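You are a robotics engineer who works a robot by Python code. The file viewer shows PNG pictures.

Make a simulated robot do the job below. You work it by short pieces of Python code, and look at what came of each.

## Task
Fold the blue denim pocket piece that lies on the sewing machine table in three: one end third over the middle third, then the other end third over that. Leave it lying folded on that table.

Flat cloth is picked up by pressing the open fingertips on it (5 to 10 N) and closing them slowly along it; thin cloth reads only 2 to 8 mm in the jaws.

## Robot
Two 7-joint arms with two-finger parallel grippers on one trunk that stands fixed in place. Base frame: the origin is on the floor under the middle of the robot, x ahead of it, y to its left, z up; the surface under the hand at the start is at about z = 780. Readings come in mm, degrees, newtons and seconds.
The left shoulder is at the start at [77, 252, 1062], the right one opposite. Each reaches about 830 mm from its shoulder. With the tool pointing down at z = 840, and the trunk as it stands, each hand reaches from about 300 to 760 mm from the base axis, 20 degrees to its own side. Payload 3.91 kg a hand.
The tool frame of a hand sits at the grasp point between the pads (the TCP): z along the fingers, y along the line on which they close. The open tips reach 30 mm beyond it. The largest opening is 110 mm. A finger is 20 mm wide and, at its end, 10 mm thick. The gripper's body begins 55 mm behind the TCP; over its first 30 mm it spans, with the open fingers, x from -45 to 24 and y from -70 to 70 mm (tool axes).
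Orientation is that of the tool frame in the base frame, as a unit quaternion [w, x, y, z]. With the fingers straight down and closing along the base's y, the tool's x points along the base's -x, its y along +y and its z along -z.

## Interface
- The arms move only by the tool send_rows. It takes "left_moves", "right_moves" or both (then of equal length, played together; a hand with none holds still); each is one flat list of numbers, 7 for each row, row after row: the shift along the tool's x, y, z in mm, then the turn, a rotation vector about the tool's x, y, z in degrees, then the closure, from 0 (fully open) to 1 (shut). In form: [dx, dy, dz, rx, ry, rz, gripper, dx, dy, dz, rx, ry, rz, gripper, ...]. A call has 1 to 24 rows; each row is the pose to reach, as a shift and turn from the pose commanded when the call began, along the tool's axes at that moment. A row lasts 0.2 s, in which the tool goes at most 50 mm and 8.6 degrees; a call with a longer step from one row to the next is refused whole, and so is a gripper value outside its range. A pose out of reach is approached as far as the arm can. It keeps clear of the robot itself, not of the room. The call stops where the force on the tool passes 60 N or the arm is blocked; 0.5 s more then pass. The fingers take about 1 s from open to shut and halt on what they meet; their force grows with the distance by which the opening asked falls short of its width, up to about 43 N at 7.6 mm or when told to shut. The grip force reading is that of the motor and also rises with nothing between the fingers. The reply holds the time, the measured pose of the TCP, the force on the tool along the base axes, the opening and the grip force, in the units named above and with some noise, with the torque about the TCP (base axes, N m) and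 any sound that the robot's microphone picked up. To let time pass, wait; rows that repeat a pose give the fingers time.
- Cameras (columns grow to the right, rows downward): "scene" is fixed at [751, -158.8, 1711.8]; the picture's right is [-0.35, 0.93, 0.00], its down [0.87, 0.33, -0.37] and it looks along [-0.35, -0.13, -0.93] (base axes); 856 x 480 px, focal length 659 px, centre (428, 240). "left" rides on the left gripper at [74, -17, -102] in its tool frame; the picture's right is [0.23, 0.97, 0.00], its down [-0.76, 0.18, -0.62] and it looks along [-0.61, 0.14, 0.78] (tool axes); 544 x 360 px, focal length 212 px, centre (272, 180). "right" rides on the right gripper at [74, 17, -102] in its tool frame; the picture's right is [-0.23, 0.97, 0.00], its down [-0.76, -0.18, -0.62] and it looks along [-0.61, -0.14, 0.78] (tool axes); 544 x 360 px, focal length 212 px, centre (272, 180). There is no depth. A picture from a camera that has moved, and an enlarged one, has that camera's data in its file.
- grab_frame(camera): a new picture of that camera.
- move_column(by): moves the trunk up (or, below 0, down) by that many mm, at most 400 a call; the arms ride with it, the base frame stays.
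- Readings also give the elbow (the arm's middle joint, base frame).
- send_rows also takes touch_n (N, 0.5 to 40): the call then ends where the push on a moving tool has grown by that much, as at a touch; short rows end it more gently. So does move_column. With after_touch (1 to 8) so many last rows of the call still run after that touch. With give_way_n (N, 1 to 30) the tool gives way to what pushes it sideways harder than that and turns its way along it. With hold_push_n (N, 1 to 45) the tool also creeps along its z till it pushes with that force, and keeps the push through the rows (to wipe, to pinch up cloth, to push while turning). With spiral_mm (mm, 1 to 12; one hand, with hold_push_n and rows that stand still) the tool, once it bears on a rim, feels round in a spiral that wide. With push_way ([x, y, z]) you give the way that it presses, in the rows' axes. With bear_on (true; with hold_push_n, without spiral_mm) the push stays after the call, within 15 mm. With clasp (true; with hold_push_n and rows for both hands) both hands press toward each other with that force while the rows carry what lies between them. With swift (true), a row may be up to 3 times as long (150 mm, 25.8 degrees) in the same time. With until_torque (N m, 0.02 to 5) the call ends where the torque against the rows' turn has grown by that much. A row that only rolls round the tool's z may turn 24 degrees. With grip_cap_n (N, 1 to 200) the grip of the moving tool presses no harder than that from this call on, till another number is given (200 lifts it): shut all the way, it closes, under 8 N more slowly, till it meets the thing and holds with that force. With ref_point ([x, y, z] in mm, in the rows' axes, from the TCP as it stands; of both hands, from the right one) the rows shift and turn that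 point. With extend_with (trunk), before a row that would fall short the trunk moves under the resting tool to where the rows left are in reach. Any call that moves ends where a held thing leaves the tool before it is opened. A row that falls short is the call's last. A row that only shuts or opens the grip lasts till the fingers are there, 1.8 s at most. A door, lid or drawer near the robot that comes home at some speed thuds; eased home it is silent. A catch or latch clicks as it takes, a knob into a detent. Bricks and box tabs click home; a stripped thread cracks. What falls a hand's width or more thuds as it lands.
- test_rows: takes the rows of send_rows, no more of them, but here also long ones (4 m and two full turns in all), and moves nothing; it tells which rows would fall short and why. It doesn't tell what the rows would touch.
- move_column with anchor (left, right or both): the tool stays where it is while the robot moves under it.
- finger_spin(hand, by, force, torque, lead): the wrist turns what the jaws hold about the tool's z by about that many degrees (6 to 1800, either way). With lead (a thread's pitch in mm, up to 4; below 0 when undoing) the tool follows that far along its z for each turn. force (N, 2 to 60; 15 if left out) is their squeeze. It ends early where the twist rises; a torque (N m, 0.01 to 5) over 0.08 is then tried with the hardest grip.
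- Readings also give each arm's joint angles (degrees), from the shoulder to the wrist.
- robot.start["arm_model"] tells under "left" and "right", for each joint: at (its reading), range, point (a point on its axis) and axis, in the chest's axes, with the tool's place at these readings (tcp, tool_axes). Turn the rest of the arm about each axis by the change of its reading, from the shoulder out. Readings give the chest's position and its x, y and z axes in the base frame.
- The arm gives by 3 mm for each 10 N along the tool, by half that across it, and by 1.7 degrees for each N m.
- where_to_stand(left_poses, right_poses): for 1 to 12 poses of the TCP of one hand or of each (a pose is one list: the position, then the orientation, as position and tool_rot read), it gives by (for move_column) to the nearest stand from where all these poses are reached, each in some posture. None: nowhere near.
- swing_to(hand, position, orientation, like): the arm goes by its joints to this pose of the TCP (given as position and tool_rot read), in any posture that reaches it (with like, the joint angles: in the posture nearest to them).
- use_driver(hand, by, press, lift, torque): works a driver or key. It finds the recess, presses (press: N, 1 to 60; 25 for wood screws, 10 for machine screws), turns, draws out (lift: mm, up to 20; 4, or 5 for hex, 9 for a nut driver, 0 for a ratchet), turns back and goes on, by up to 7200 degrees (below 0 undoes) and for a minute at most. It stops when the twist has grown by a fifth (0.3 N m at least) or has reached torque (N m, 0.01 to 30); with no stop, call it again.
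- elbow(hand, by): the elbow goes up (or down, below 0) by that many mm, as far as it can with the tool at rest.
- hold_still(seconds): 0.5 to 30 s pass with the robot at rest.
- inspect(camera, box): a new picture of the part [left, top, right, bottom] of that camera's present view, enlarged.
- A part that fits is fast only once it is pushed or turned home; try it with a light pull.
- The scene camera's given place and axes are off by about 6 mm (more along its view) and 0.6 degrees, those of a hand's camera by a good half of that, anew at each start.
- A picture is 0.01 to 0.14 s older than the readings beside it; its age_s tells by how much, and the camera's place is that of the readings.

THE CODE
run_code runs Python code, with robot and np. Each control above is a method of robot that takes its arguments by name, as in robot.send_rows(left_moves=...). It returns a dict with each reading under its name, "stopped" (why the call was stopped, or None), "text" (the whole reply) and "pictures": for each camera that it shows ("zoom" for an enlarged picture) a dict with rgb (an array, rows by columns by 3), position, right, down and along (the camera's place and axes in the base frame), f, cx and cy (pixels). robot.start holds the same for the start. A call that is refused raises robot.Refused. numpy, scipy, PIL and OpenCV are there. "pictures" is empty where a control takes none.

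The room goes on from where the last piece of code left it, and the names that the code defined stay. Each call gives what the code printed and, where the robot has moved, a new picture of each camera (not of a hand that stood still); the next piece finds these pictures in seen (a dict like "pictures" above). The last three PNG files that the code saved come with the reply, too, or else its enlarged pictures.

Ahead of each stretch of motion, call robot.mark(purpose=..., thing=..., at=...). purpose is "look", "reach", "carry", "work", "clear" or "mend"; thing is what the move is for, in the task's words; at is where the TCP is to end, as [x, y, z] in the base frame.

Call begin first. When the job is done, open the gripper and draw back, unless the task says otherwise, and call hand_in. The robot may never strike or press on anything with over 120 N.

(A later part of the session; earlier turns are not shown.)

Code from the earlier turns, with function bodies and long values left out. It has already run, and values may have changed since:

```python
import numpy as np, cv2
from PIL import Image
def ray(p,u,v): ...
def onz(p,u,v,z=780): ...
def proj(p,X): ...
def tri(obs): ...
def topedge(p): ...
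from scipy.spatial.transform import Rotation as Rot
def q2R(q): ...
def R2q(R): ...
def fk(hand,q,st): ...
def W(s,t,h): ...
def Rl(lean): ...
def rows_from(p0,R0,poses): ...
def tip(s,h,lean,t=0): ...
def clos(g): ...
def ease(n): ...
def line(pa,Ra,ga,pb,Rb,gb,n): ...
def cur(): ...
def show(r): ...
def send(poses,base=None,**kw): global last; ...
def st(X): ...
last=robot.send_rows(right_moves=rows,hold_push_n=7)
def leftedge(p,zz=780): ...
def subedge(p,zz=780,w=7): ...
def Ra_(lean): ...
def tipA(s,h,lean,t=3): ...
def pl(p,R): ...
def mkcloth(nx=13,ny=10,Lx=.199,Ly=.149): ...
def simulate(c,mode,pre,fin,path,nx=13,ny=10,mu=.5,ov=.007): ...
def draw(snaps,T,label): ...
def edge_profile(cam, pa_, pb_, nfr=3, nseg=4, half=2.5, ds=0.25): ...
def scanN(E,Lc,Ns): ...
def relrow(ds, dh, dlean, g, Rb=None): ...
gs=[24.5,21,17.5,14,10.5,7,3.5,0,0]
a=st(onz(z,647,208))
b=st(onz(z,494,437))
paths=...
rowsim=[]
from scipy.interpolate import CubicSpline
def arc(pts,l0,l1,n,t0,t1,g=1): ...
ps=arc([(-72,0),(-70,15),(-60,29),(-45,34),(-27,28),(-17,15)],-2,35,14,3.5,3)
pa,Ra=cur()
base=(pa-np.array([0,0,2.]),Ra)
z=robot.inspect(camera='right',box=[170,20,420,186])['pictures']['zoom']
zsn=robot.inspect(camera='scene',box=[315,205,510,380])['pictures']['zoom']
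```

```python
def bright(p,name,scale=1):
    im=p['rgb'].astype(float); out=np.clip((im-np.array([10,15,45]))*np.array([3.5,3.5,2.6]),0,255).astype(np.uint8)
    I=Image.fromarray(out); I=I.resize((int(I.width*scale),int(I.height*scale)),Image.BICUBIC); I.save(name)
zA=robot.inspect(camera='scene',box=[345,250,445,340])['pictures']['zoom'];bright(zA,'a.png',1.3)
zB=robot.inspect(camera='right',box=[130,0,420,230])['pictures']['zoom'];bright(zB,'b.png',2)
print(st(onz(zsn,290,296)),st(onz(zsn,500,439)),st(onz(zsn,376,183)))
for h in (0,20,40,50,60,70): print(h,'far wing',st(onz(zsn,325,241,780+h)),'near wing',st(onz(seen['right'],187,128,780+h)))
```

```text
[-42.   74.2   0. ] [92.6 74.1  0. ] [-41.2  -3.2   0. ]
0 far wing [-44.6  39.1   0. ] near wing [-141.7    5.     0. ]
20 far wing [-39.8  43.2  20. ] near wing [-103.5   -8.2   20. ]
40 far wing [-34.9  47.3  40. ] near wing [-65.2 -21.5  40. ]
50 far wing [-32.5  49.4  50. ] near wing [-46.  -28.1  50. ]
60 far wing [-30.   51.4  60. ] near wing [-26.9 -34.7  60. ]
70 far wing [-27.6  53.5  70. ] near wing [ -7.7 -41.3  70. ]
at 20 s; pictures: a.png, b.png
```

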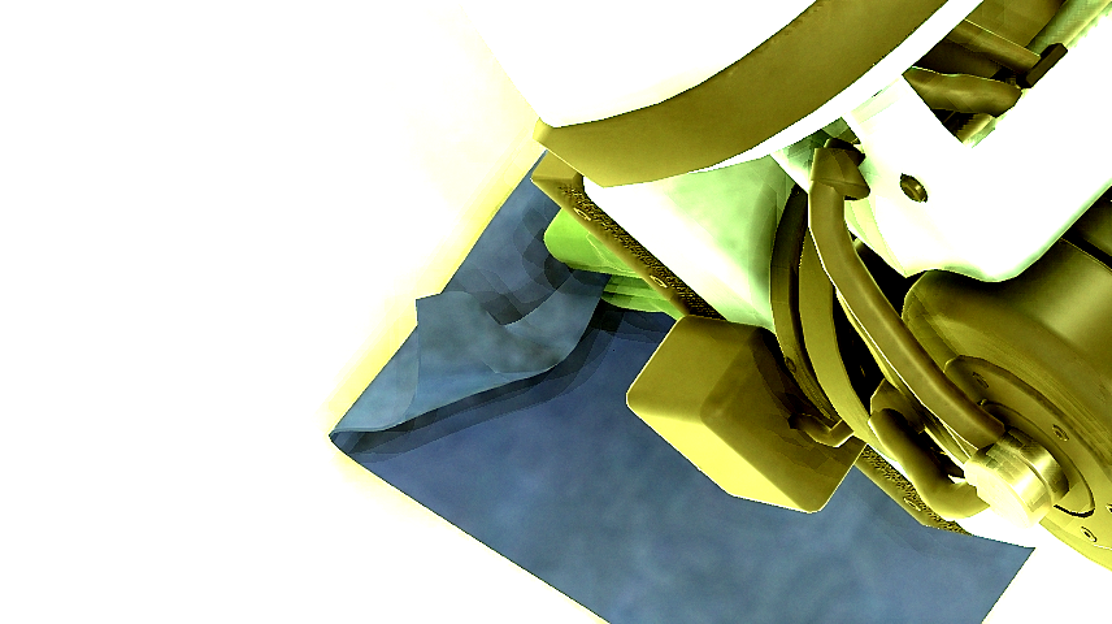

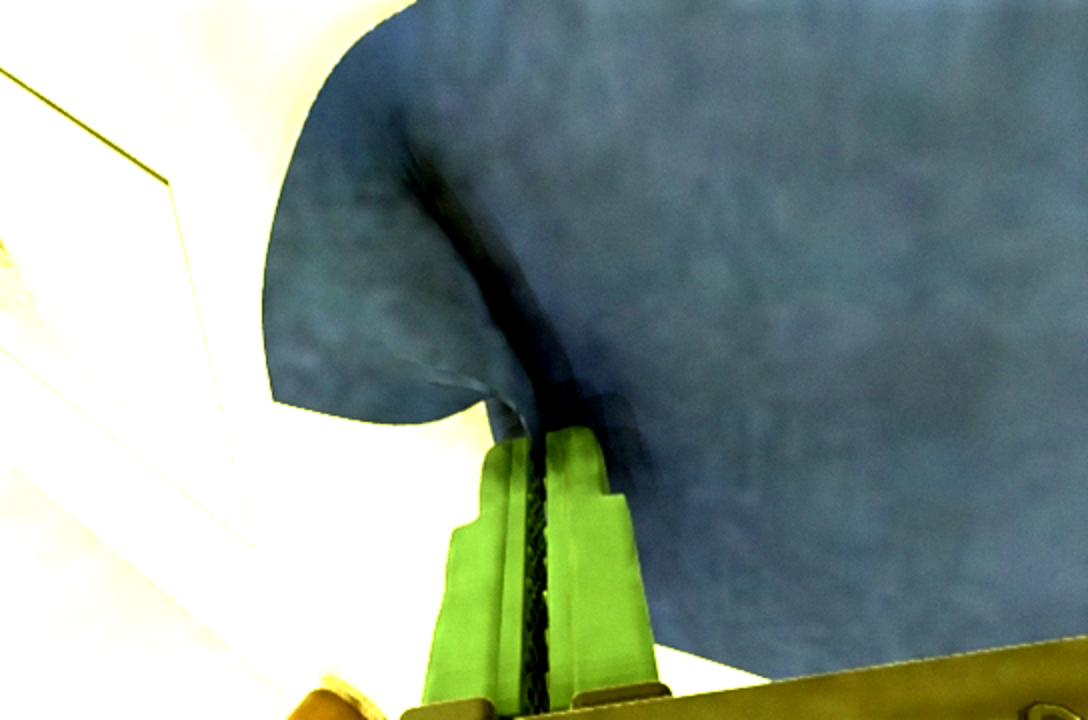

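```python
import scipy.sparse as sp, copy
class Sim:
    def __init__(s,c,mu=.5,muf=1.0):
        s.X0,s.T,s.E,Q=mkcloth();n=s.n=len(s.X0);s.m=.012/n;s.Q=sp.csr_matrix(np.where(abs(Q)>1e-9,Q,0)*4*c**3);s.mu=mu;s.muf=muf
        D=np.zeros((len(s.E),n));D[np.arange(len(s.E)),s.E[:,0]]=-1;D[np.arange(len(s.E)),s.E[:,1]]=1
        s.D=sp.csr_matrix(D);s.Dt=s.D.T.tocsr();s.L0=np.linalg.norm(s.D@s.X0,axis=1);s.x=s.X0.copy();s.v=np.zeros_like(s.x);s.dt=2.5e-4
        rows=[]
        for i in range(0,41):
            for jf in (4.0,4.5,5.0):
                w=np.zeros(n);a=i/8;i0=int(a);fa=a-i0;j0=int(jf);fb=jf-j0
                for di,wi in ((0,1-fa),(1,fa)):
                    for dj,wj in ((0,1-fb),(1,fb)): w[(i0+di)*10+j0+dj]+=wi*wj
                if i%2==0: rows.append(w)
        s.Wm=sp.csr_matrix(np.array(rows));s.Wt=s.Wm.T.tocsr();s.flap=s.X0[:,0]<.06;s.prev=None
    def step(s,fext=0,hand=None):
        x,v,dt,m=s.x,s.v,s.dt,s.m
        d=s.D@x;l=np.sqrt((d*d).sum(1));dn=d/l[:,None];dv=((s.D@v)*dn).sum(1)
        f=-s.Dt@(dn*(100*(l-s.L0)+.02*dv)[:,None])-s.Q@x+fext;f[:,2]-=m*9.81
        if hand is not None:
            sx,sh,ln,g=hand;a=np.radians(ln);ax=np.array([np.sin(a),0,np.cos(a)]);ay=np.array([np.cos(a),0,-np.sin(a)])
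            p=s.Wm@x;pv=s.Wm@v;ff=np.zeros_like(p);now=[]
            for k,sg in enumerate((-1,1)):
                o=np.array([sx,0,sh])+sg*ay*g/2;now.append(o);fv=(o-s.prev[k])/dt if s.prev is not None else 0*o
                r=p-o;u=sg*(r@ay);w=r@ax
                qu=np.clip(u,.002,.008);qw=np.clip(w,.002,.09);du=u-qu;dw=w-qw;dist=np.sqrt(du*du+dw*dw)+1e-9
                pen=np.where(abs(r[:,1])<.012,np.clip(.0035-dist,0,None),0)
                nr=(sg*du/dist)[:,None]*ay+(dw/dist)[:,None]*ax;N=40*pen
                vt=pv-fv;vt-=nr*(vt*nr).sum(1)[:,None];sp_=np.sqrt((vt*vt).sum(1))+1e-9
                ff+=nr*N[:,None]-vt*(np.minimum(s.muf*N/sp_,.05))[:,None]
            s.prev=now;f+=s.Wt@ff
        v+=dt*f/m;v*=(1-4*dt);floor=np.where(s.flap&(x[:,0]>.072),.003,0)
        pen=np.clip(floor-(x[:,2]+dt*v[:,2]),0,None)/dt;pen=np.minimum(pen,np.clip(-v[:,2],0,None)+.02);v[:,2]+=pen
        vt=np.sqrt(v[:,0]**2+v[:,1]**2)+1e-12;v[:,:2]*=np.clip(1-s.mu*pen/vt,0,1)[:,None];x+=dt*v
    def pinch_fold(s,path,fin,back=0.):
        X0=s.X0;pins=[4,5,24,25];tgt=X0[pins].copy();tgt[:2,0]=X0[20,0]-.003;up=[14,15];org=np.array([X0[20,0]-.0015,0,0]);N=2500
        for k in range(N+800):
            e=min(1,k/N);f=np.zeros_like(s.x);f[pins]=100*(X0[pins]+(tgt-X0[pins])*e-s.x[pins])-.03*s.v[pins]
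            if e<.2:f[up,2]+=.03
            s.step(f)
        s.pinched=s.x.copy();G=s.G=pins+up;loc=s.x[G]-org;loc[-2:,0]=0;s.loc=loc
        s.carry([[org[0]*1e3,0]]+path,0,fin,back)
    def carry(s,path,l0,l1,back=0.,N=6000):
        G=s.G;path=np.array(path)/1e3;cl=np.r_[0,np.cumsum(np.linalg.norm(np.diff(path,axis=0),axis=1))]
        kk=np.linspace(0,1,N);ps=np.c_[np.interp(kk*cl[-1],cl,path[:,0]),np.zeros(N),np.interp(kk*cl[-1],cl,path[:,1])]
        Rs=Rot.from_euler('y',(l0+(l1-l0)*kk)[:,None],degrees=True).as_matrix()
        for k in range(N+2500):
            q=min(k,N-1);f=np.zeros_like(s.x);f[G]=100*(ps[q]+s.loc@Rs[q].T-s.x[G])-.03*s.v[G]
            if k<N: f[[0,9],0]-=back
            s.step(f)
    def hand(s,keys,T=1.):
        keys=np.array(keys,float);N=int(T/s.dt);out=[]
        for a,b in zip(keys[:-1],keys[1:]):
            for k in range(N):
                h=a+(b-a)*k/N;s.step(hand=(h[0]/1e3,h[1]/1e3,h[2],h[3]/1e3))
            out.append(s.x.copy())
        return out
sims={};ims=[]
for c in (.018,.022,.026,.030):
    row=[]
    for back in (0.,.012):
        m=Sim(c);m.pinch_fold([[34,15],[46,29],[62,34],[82,28],[94,15]],35,back);sims[c,back]=m
        print(c,back,'corners',(m.x[[0,9]]*1e3-[66.4,0,0]).round(0).tolist(),'far end',(m.x[-1,0]*1e3).round(1))
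        row.append(draw([m.pinched,m.x],m.T,f'{c} {back}'))
    ims.append(np.hstack(row))
Image.fromarray(np.vstack(ims)).save('sim.png')
```

```text
0.018 0.0 corners [[48.0, -70.0, 3.0], [42.0, 71.0, 3.0]] far end 198.9
0.018 0.012 corners [[40.0, -72.0, 3.0], [35.0, 70.0, 3.0]] far end 198.5
0.022 0.0 corners [[46.0, -71.0, 3.0], [38.0, 71.0, 3.0]] far end 199.2
0.022 0.012 corners [[48.0, -70.0, 3.0], [37.0, 70.0, 3.0]] far end 198.5
0.026 0.0 corners [[47.0, -71.0, 3.0], [8.0, 69.0, 30.0]] far end 199.4
0.026 0.012 corners [[47.0, -71.0, 3.0], [52.0, 68.0, 3.0]] far end 198.7
0.03 0.0 corners [[47.0, -71.0, 3.0], [7.0, 68.0, 33.0]] far end 199.8
0.03 0.012 corners [[47.0, -71.0, 3.0], [45.0, 69.0, 3.0]] far end 199.3
at 20 s; pictures: sim.png
```

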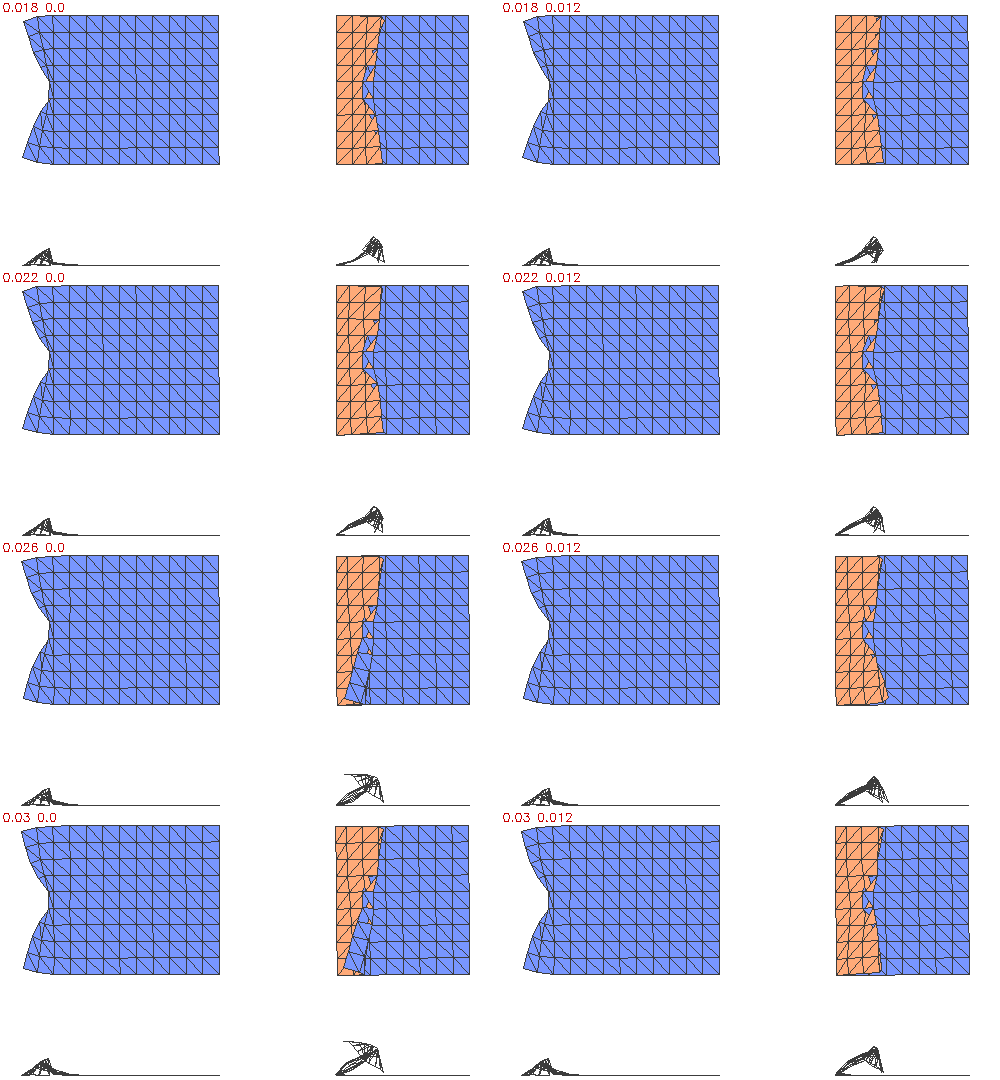

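```python
R1=[(94,15,35,4),(81,24,35,36),(100,22,20,55),(125,8,0,70),(125,60,0,70)]
R2=[(94,15,35,4),(96,24,35,36),(112,22,20,55),(125,8,0,70),(125,60,0,70)]
for nm,RR in (('R1',R1),('R2',R2)):
    ims=[]
    for key in ((.018,0.),(.026,0.),(.030,0.),(.030,.012)):
        m=copy.deepcopy(sims[key]);o=m.hand(RR,.7)
        for k in range(3000): m.step()
        ims.append(draw(o+[m.x],m.T,f'{nm} {key}'))
    Image.fromarray(np.vstack(ims)).save(nm+'.png')
```

```text
at 20 s; pictures: R1.png, R2.png
```

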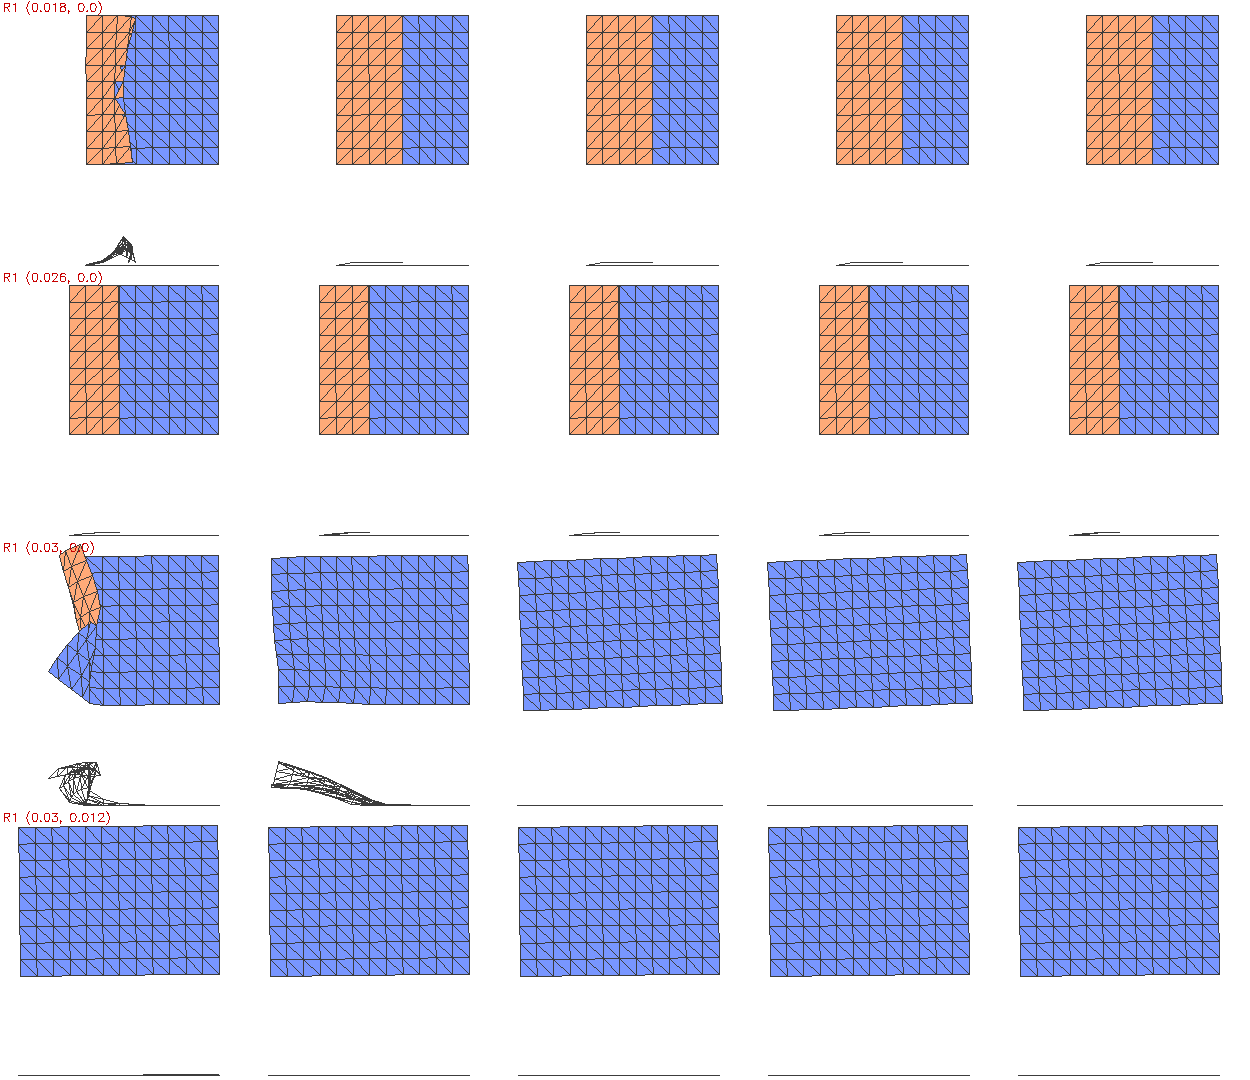

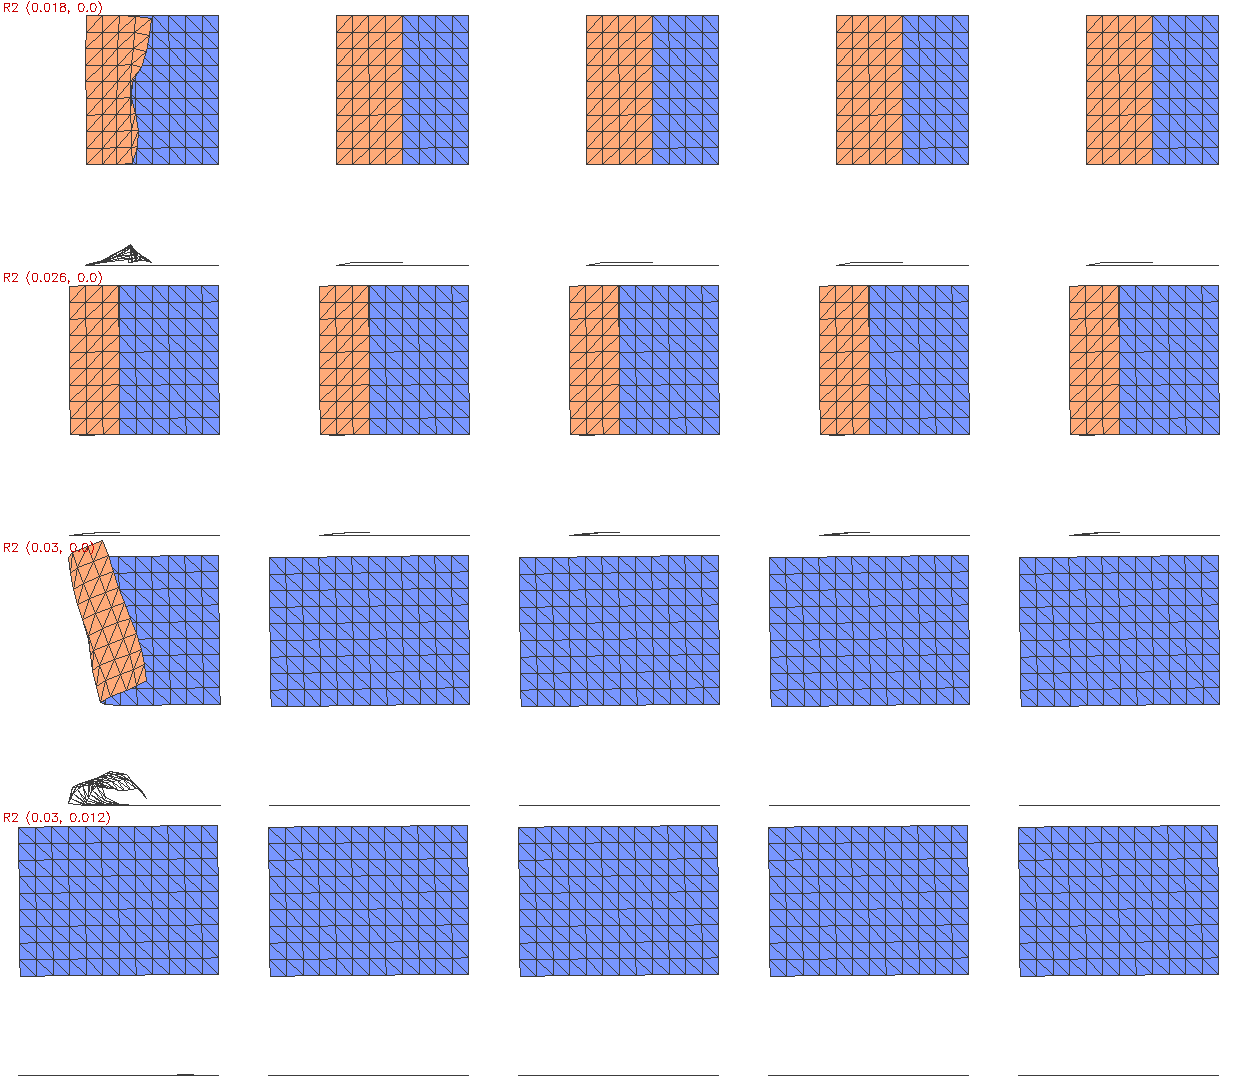

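```python
def outer_still(s_,h_,ln,g,g0=4):
    a=np.radians(ln);d=(g-g0)/2;return (s_+d*np.cos(a),h_-d*np.sin(a),ln,g)
for nm,(se,he,le) in (('R3',(98,5.5,0)),('R4',(98,9,20))):
    ims=[]
    for key in ((.018,0.),(.026,0.),(.030,0.),(.030,.012)):
        m=copy.deepcopy(sims[key]);m.carry([[94,15],[se,he]],35,le,N=2500);x0=m.x.copy()
        RR=[(se,he,le,4),(se+8,he,le*.5,20),(se+30,5.5,0,64),(se+30,30,0,64)]
        o=m.hand(RR,.7)
        for k in range(3000): m.step()
        ims.append(draw([x0]+o+[m.x],m.T,f'{nm} {key}'))
    Image.fromarray(np.vstack(ims)).save(nm+'.png')
```

```text
at 20 s; pictures: R3.png, R4.png
```

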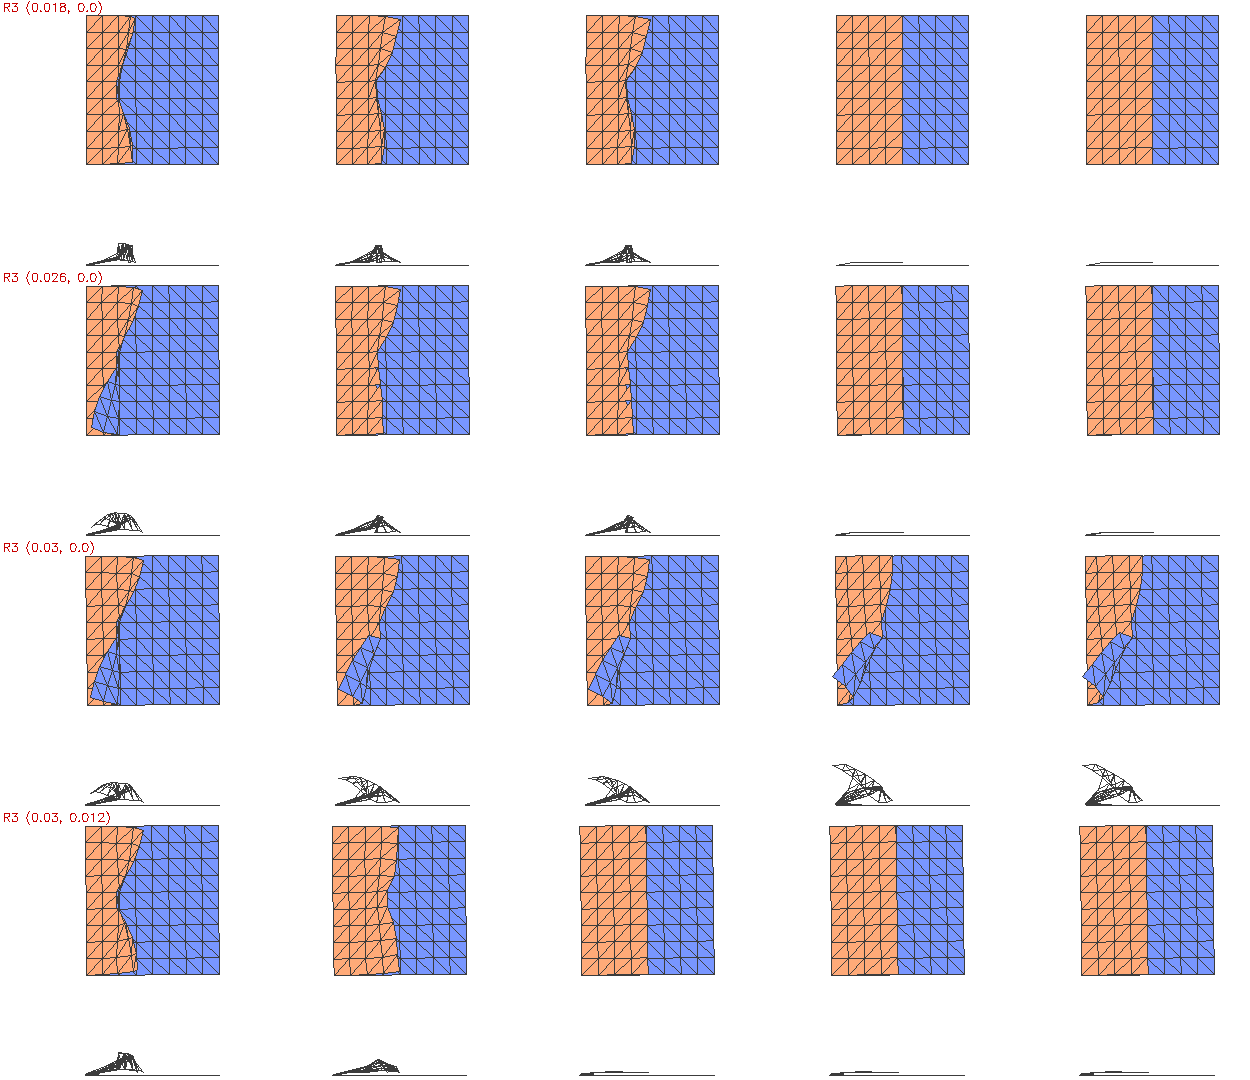

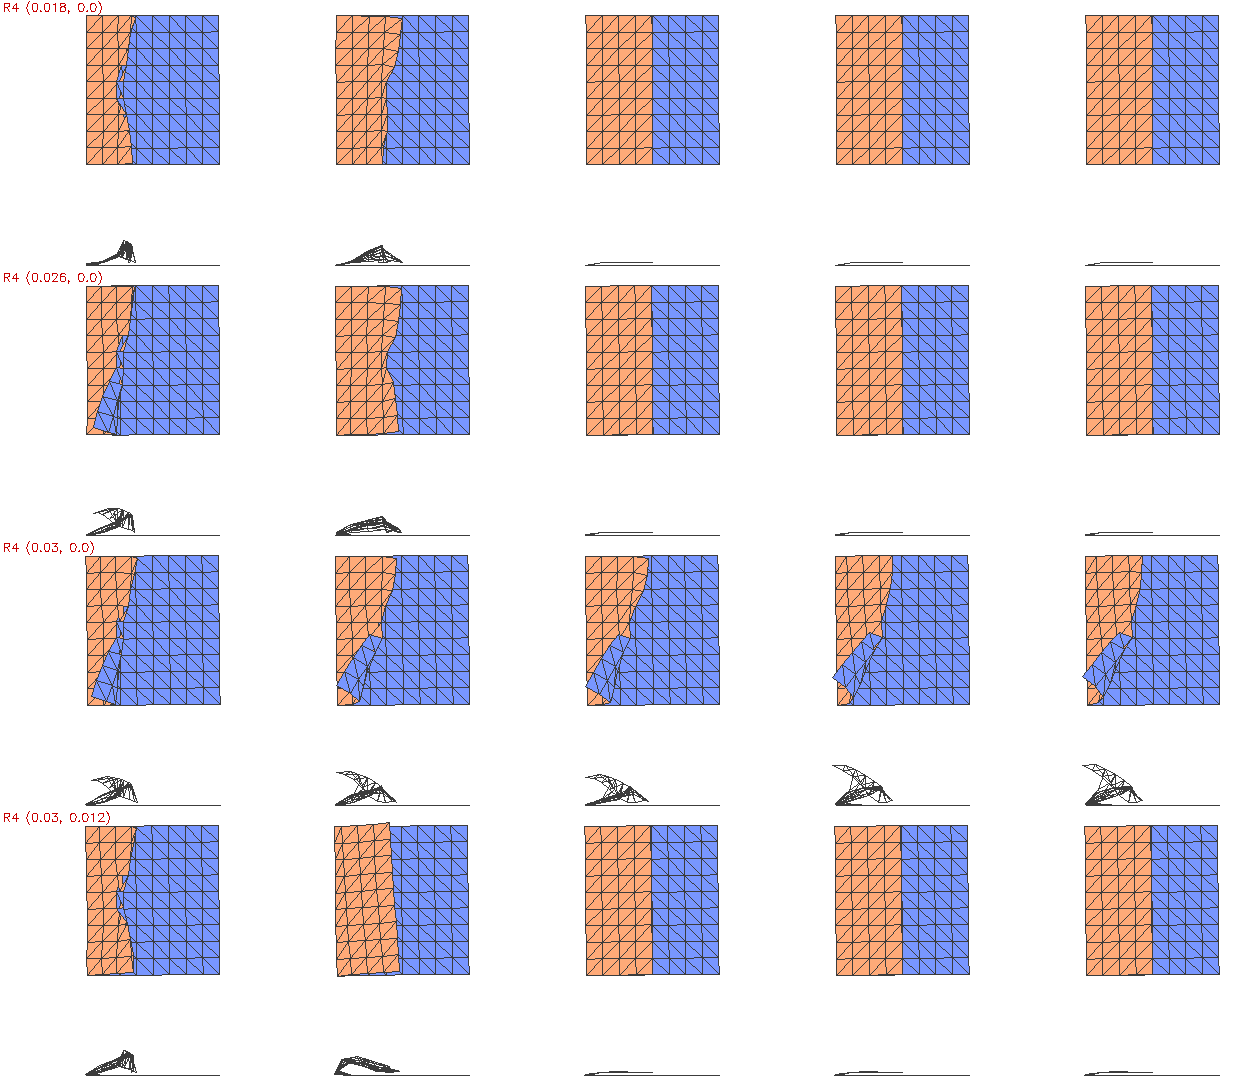

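```python
ps=[(*tip(-15.5,13.5,32,3.3),1),(*tip(-14,11.5,27,3.2),1),(*tip(-12.7,9.8,22.5,3),1),(*tip(-12,9,20,3),1)]
robot.mark(purpose='work',thing='lay the right end third down on the middle third',at=[float(x) for x in ps[-1][0]])
r=send(ps)
zB=robot.inspect(camera='right',box=[130,0,420,230])['pictures']['zoom'];bright(zB,'b.png',1.5)
zA=robot.inspect(camera='scene',box=[340,220,480,370])['pictures']['zoom'];bright(zA,'a.png',1.3)
```

```text
t 21.2 stopped None | tip s,t,h [-12.3   3.5  10.1] lean 20.2 side -0.1 gap 2.6 grip 33.0 F [0.0, -0.7, 0.6] M [-0.05, -0.02, 0.02] elbow [336.3, -458.7, 1102.7] q [-45.1, 137.5, 62.1, 106.7, 88.5, -88.5, 75.6]
at 21 s; pictures: scene, right, b.png, a.png
```

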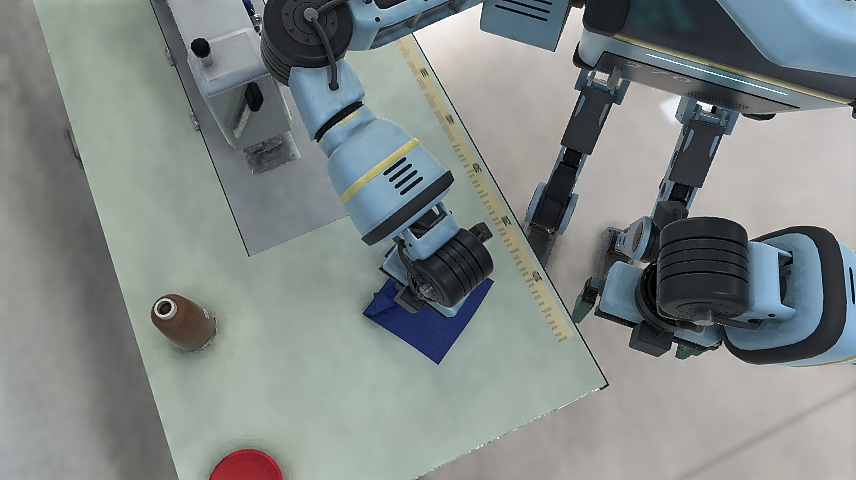

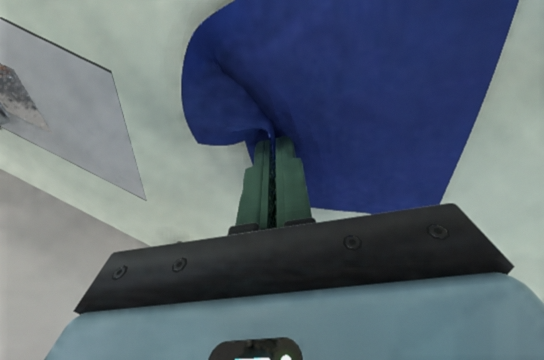

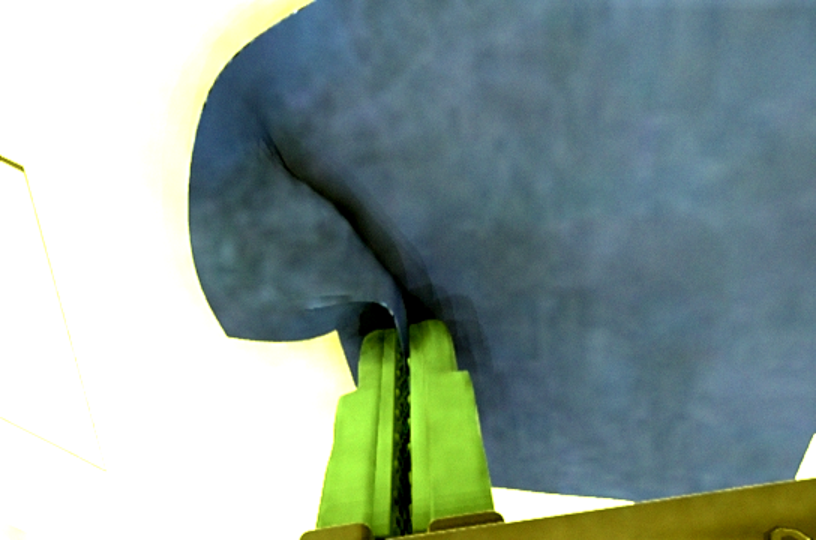

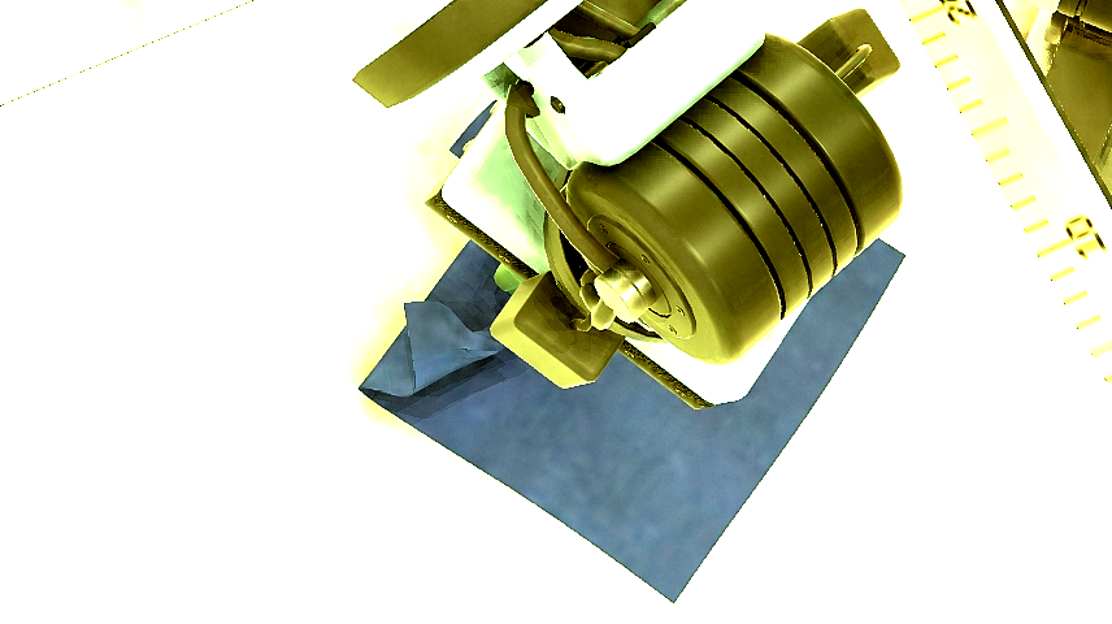

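```python
def oi(so,ho,ln,g,t=3,sg=1):
    # outer fingertip's pad corner at (so,ho); sg=+1: folding toward +U
    a=np.radians(ln);return (*tip(so+sg*g/2*np.cos(a),ho-sg*g/2*np.sin(a),ln,t),clos(g))
ps=[oi(-13.5,10.5,18,6),oi(-13.3,10.5,15,11),oi(-13,10.3,12,17),oi(-13,10,8,26),oi(-13,9,5,37),oi(-13,7.5,2,49),oi(-13,6.5,0,60),oi(-13,6,0,64)]
robot.mark(purpose='work',thing='let the edge of the right end third unroll onto the middle third',at=[float(x) for x in ps[-1][0]])
r=send(ps)
zB=robot.inspect(camera='right',box=[130,0,420,230])['pictures']['zoom'];bright(zB,'b.png',1.5)
zA=robot.inspect(camera='scene',box=[340,220,480,370])['pictures']['zoom'];bright(zA,'a.png',1.3)
```

```text
t 23.1 stopped None | tip s,t,h [19.2  3.1  5.9] lean 0.0 side -0.3 gap 64.0 grip 0.0 F [0.4, -0.2, 0.1] M [-0.02, 0.02, -0.01] elbow [304.4, -494.0, 1088.4] q [-48.4, 128.5, 68.2, 109.6, 90.8, -74.6, 70.7]
at 23 s; pictures: scene, right, b.png, a.png
```

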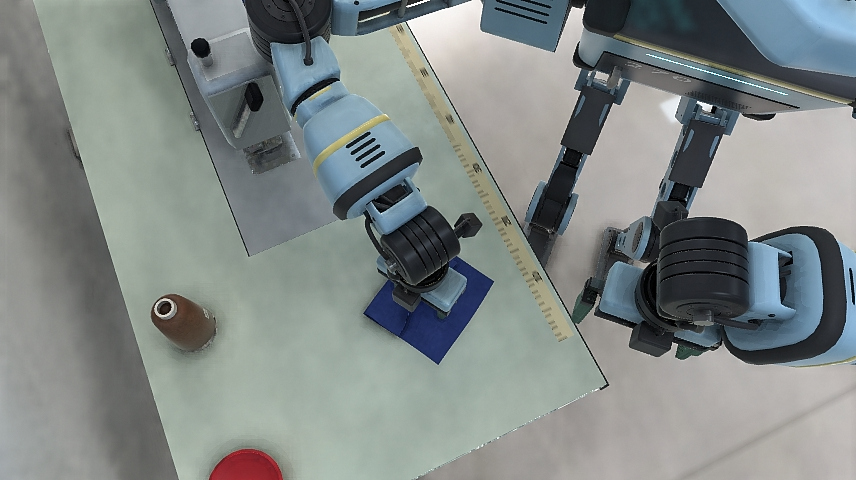

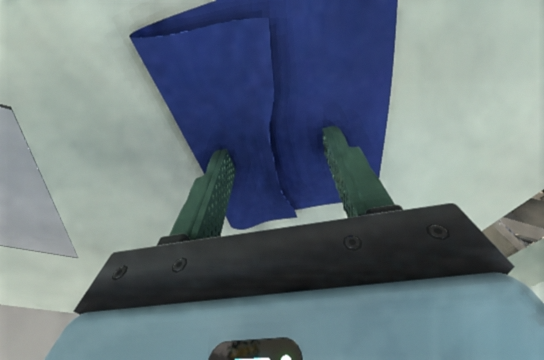

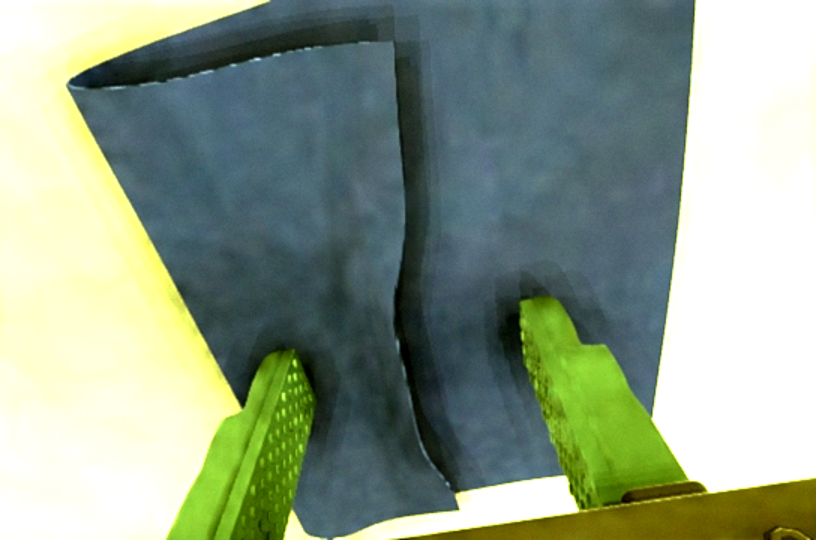

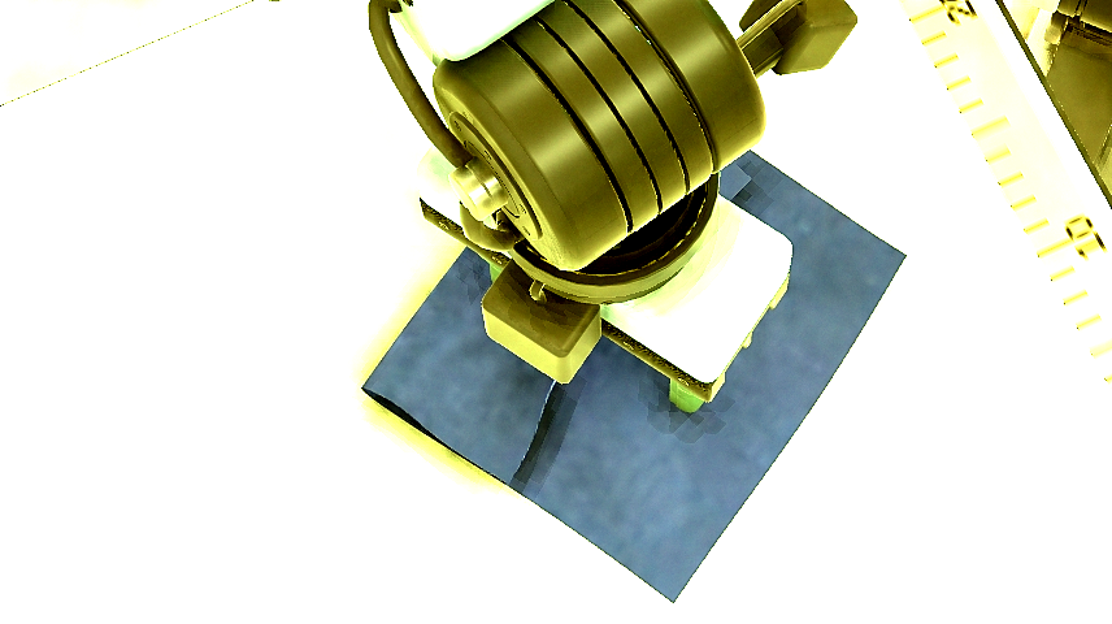

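```python
f=1.3;h=1.5
def A_(u,v): return (zA,u/f,v/f)
def B_(u,v): return (zB,u/h,v/h)
for nm,a,b in (('flap near corner',(750,176),(394,41)),('flap far corner',(512,481),(459,510)),('fold far',(362,387),(325,538))):
    X,e=tri([A_(*a),B_(*b)]);print(nm,st(X),e,'scene z4',st(onz(*A_(*a),784)),'hand z4',st(onz(*B_(*b),784)))
print('fold near',st(onz(*B_(67,85),783)))
print('end corners',st(onz(*A_(906,256),781)),st(onz(*A_(674,602),781)))
for uv in [(395,100),(405,215),(395,300),(405,380),(420,450)]: print('flap edge',st(onz(*B_(*uv),786)))
for uv in [(694,5),(688,150),(670,300),(655,410)]: print('end edge',st(onz(*B_(*uv),781)))
for uv in [(130,200),(190,310),(240,405)]: print('fold',st(onz(*B_(*uv),783)))
pts,R=fk('right',last['right_joint angles'],last);print(pts.round(0))
z=robot.inspect(camera='right',box=[120,0,300,120])['pictures']['zoom'];bright(z,'b.png',2)
z=robot.inspect(camera='scene',box=[350,295,430,350])['pictures']['zoom'];bright(z,'a.png',1.3)
```

```text
flap near corner [ 31.4 -68.5   4.4] [2.7, 2.7] scene z4 [ 28.8 -67.5   4. ] hand z4 [ 33.8 -69.5   4. ]
flap far corner [24.2 72.8 10.2] [0.3, 0.3] scene z4 [22.8 71.7  4. ] hand z4 [23.9 79.8  4. ]
fold far [-33.9  76.3  11.2] [4.0, 4.0] scene z4 [-39.6  74.1   4. ] hand z4 [-33.4  84.3   4. ]
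fold near [-39.6 -78.7   3. ]
end corners [ 90.8 -74.7   1. ] [91.9 74.2  1. ]
flap edge [ 31.6 -59.4   6. ]
flap edge [ 28.2 -34.9   6. ]
flap edge [ 20.4 -13.2   6. ]
flap edge [17.1 13.7  6. ]
flap edge [15.7 43.5  6. ]
end edge [ 96.5 -61.    1. ]
end edge [ 98.5 -32.7   1. ]
end edge [98.   7.3  1. ]
end edge [96.9 48.2  1. ]
fold [-39.4 -53.6   3. ]
fold [-39.1 -22.4   3. ]
fold [-39.5  12.9   3. ]
[[  76. -182. 1061.]
 [  76. -252. 1061.]
 [ 138. -330. 1071.]
 [ 304. -495. 1087.]
 [ 381. -432. 1061.]
 [ 491. -264. 1005.]
 [ 491. -264.  950.]
 [ 490. -264.  815.]]
at 23 s; pictures: b.png, a.png
```

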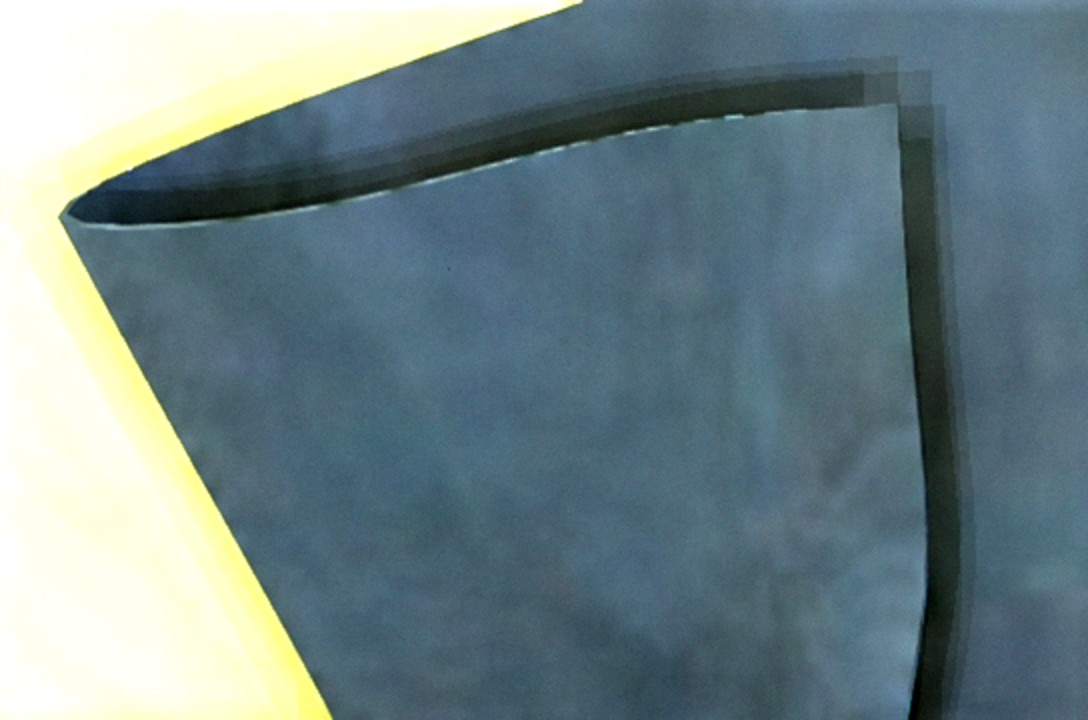

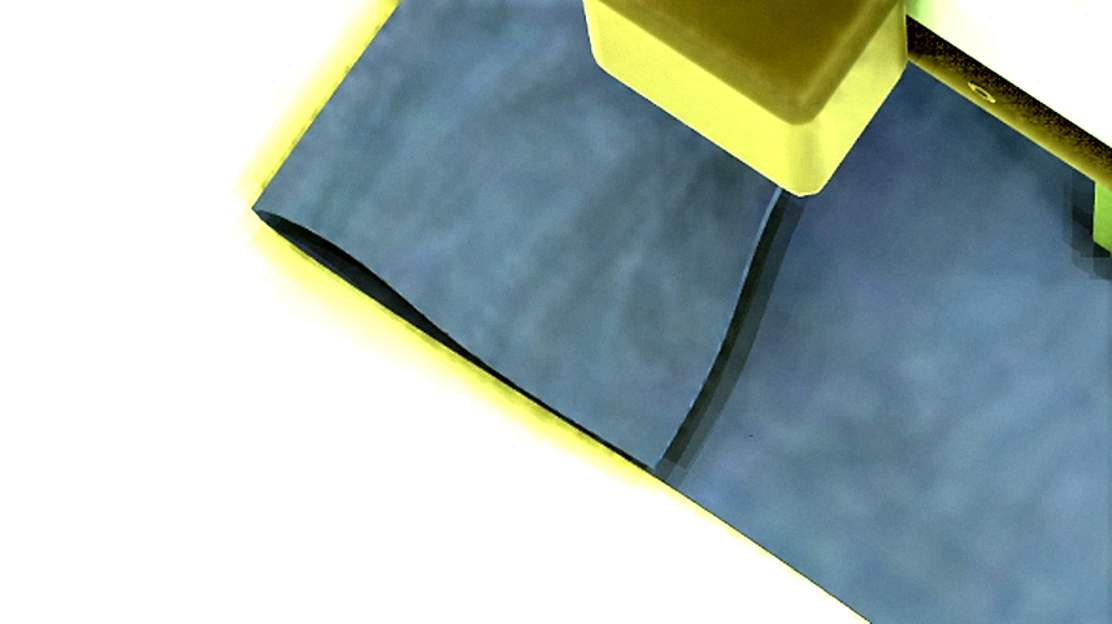

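```python
z=robot.inspect(camera='right',box=[200,70,360,235])['pictures']['zoom'];bright(z,'b.png',2)
zl=robot.inspect(camera='left',box=[0,0,150,100])['pictures']['zoom']
Image.fromarray(np.clip(zl['rgb'].astype(float)*3,0,255).astype(np.uint8)).resize((1088,720),Image.BICUBIC).save('c.png')
```

```text
at 23 s; pictures: b.png, c.png
```

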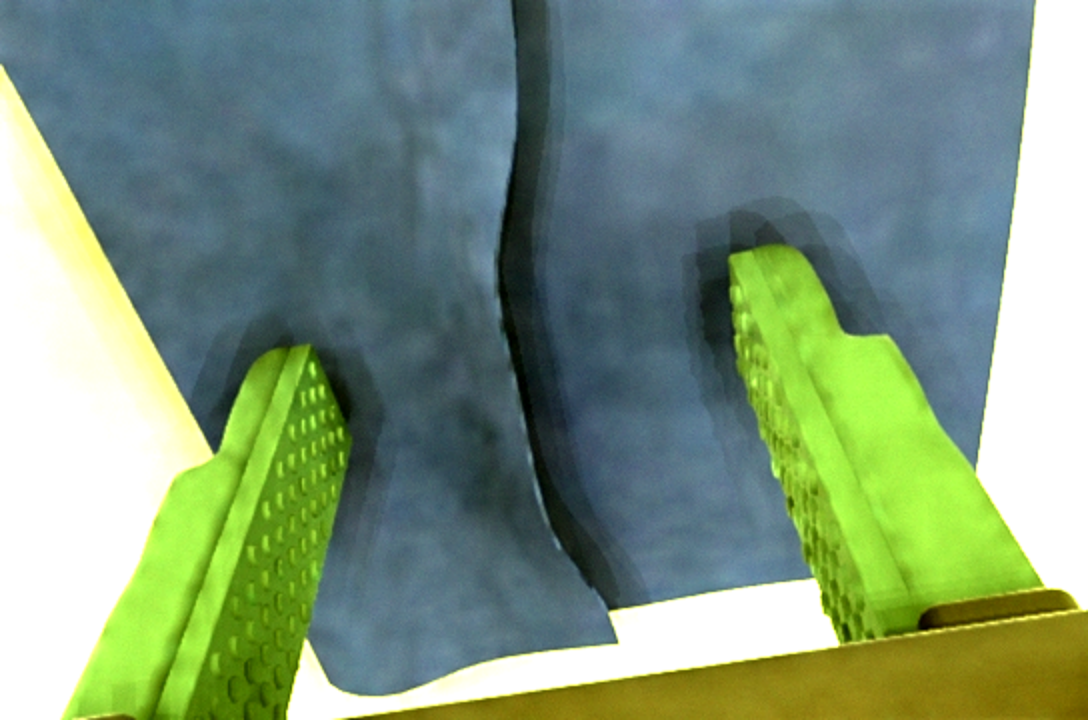

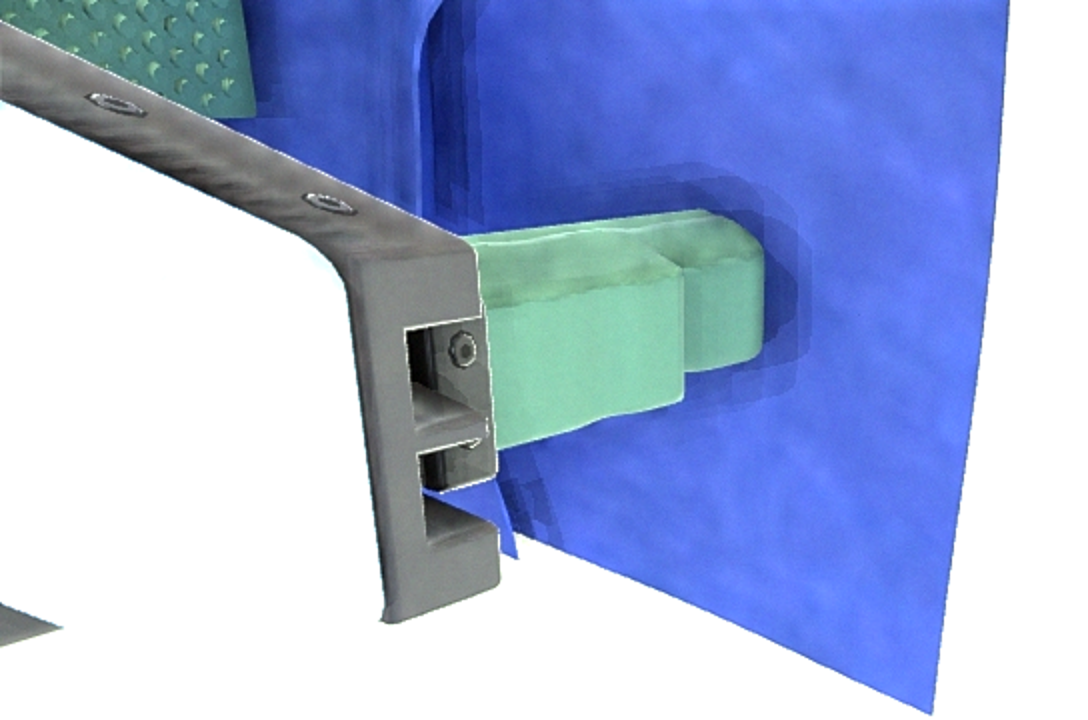

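```python
def curve_hit(pA,ptsA,pB,ptsB):
    out=[]
    for a in ptsA:
        best=None
        for (b0,b1) in zip(ptsB[:-1],ptsB[1:]):
            for k in np.linspace(0,1,20):
                b=np.array(b0)*(1-k)+np.array(b1)*k
                X,e=tri([(pA,*a),(pB,*b)])
                if best is None or e[0]<best[1]: best=(X,e[0])
        out.append((st(best[0]).tolist(),best[1]))
    return out
Lp=[(440/2,3/2),(424/2,40/2),(419/2,100/2),(421/2,200/2),(498/2,485/2),(518/2,558/2)]
Rp=[(x/2,y/2) for x,y in [(513,0),(517,130),(500,260),(505,320),(525,420),(540,500),(560,550),(600,590),(618,643)]]
for o in curve_hit(zl,Lp,z,Rp): print(o)
print(tri([(zl,932/2,714/2),A_(674,602)]),st(tri([(zl,932/2,714/2),A_(674,602)])[0]))
```

```text
([22.6, -19.1, 17.7], 0.1)
([21.3, -13.8, 19.7], 0.1)
([20.4, -5.1, 20.6], 0.0)
([19.6, 9.5, 20.8], 0.1)
([24.4, 54.3, 16.2], 0.1)
([24.9, 68.4, 13.6], 0.0)
(array([ 575.9, -210.2,  778.6]), [1.1, 1.1]) [90.7 73.3 -1.4]
at 23 s; pictures: none, as the robot has not moved
```

```python
ps=[oi(-13,10,0,61),oi(-11.5,18,0,55),oi(-5,26,0,49),oi(6,29,0,45),oi(15,28,0,42),oi(18,27,0,42)]
robot.mark(purpose='clear',thing='folded right end third of the denim pocket piece',at=[float(x) for x in ps[-1][0]])
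r=send(ps)
z=robot.inspect(camera='right',box=[130,0,420,230])['pictures']['zoom'];bright(z,'b.png',2)
zl=robot.inspect(camera='left',box=[0,0,150,100])['pictures']['zoom']
Image.fromarray(np.clip(zl['rgb'].astype(float)*3,0,255).astype(np.uint8)).resize((1088,720),Image.BICUBIC).save('c.png')
zA=robot.inspect(camera='scene',box=[340,220,480,370])['pictures']['zoom'];bright(zA,'a.png',1.3)
```

```text
t 24.6 stopped None | tip s,t,h [38.3  1.  25. ] lean -0.0 side 0.2 gap 41.7 grip 0.2 F [-0.1, -0.5, 1.2] M [0.0, -0.03, 0.0] elbow [314.7, -486.8, 1100.6] q [-46.1, 131.1, 68.8, 109.8, 92.9, -75.7, 72.8]
at 25 s; pictures: scene, right, b.png, c.png, a.png
```

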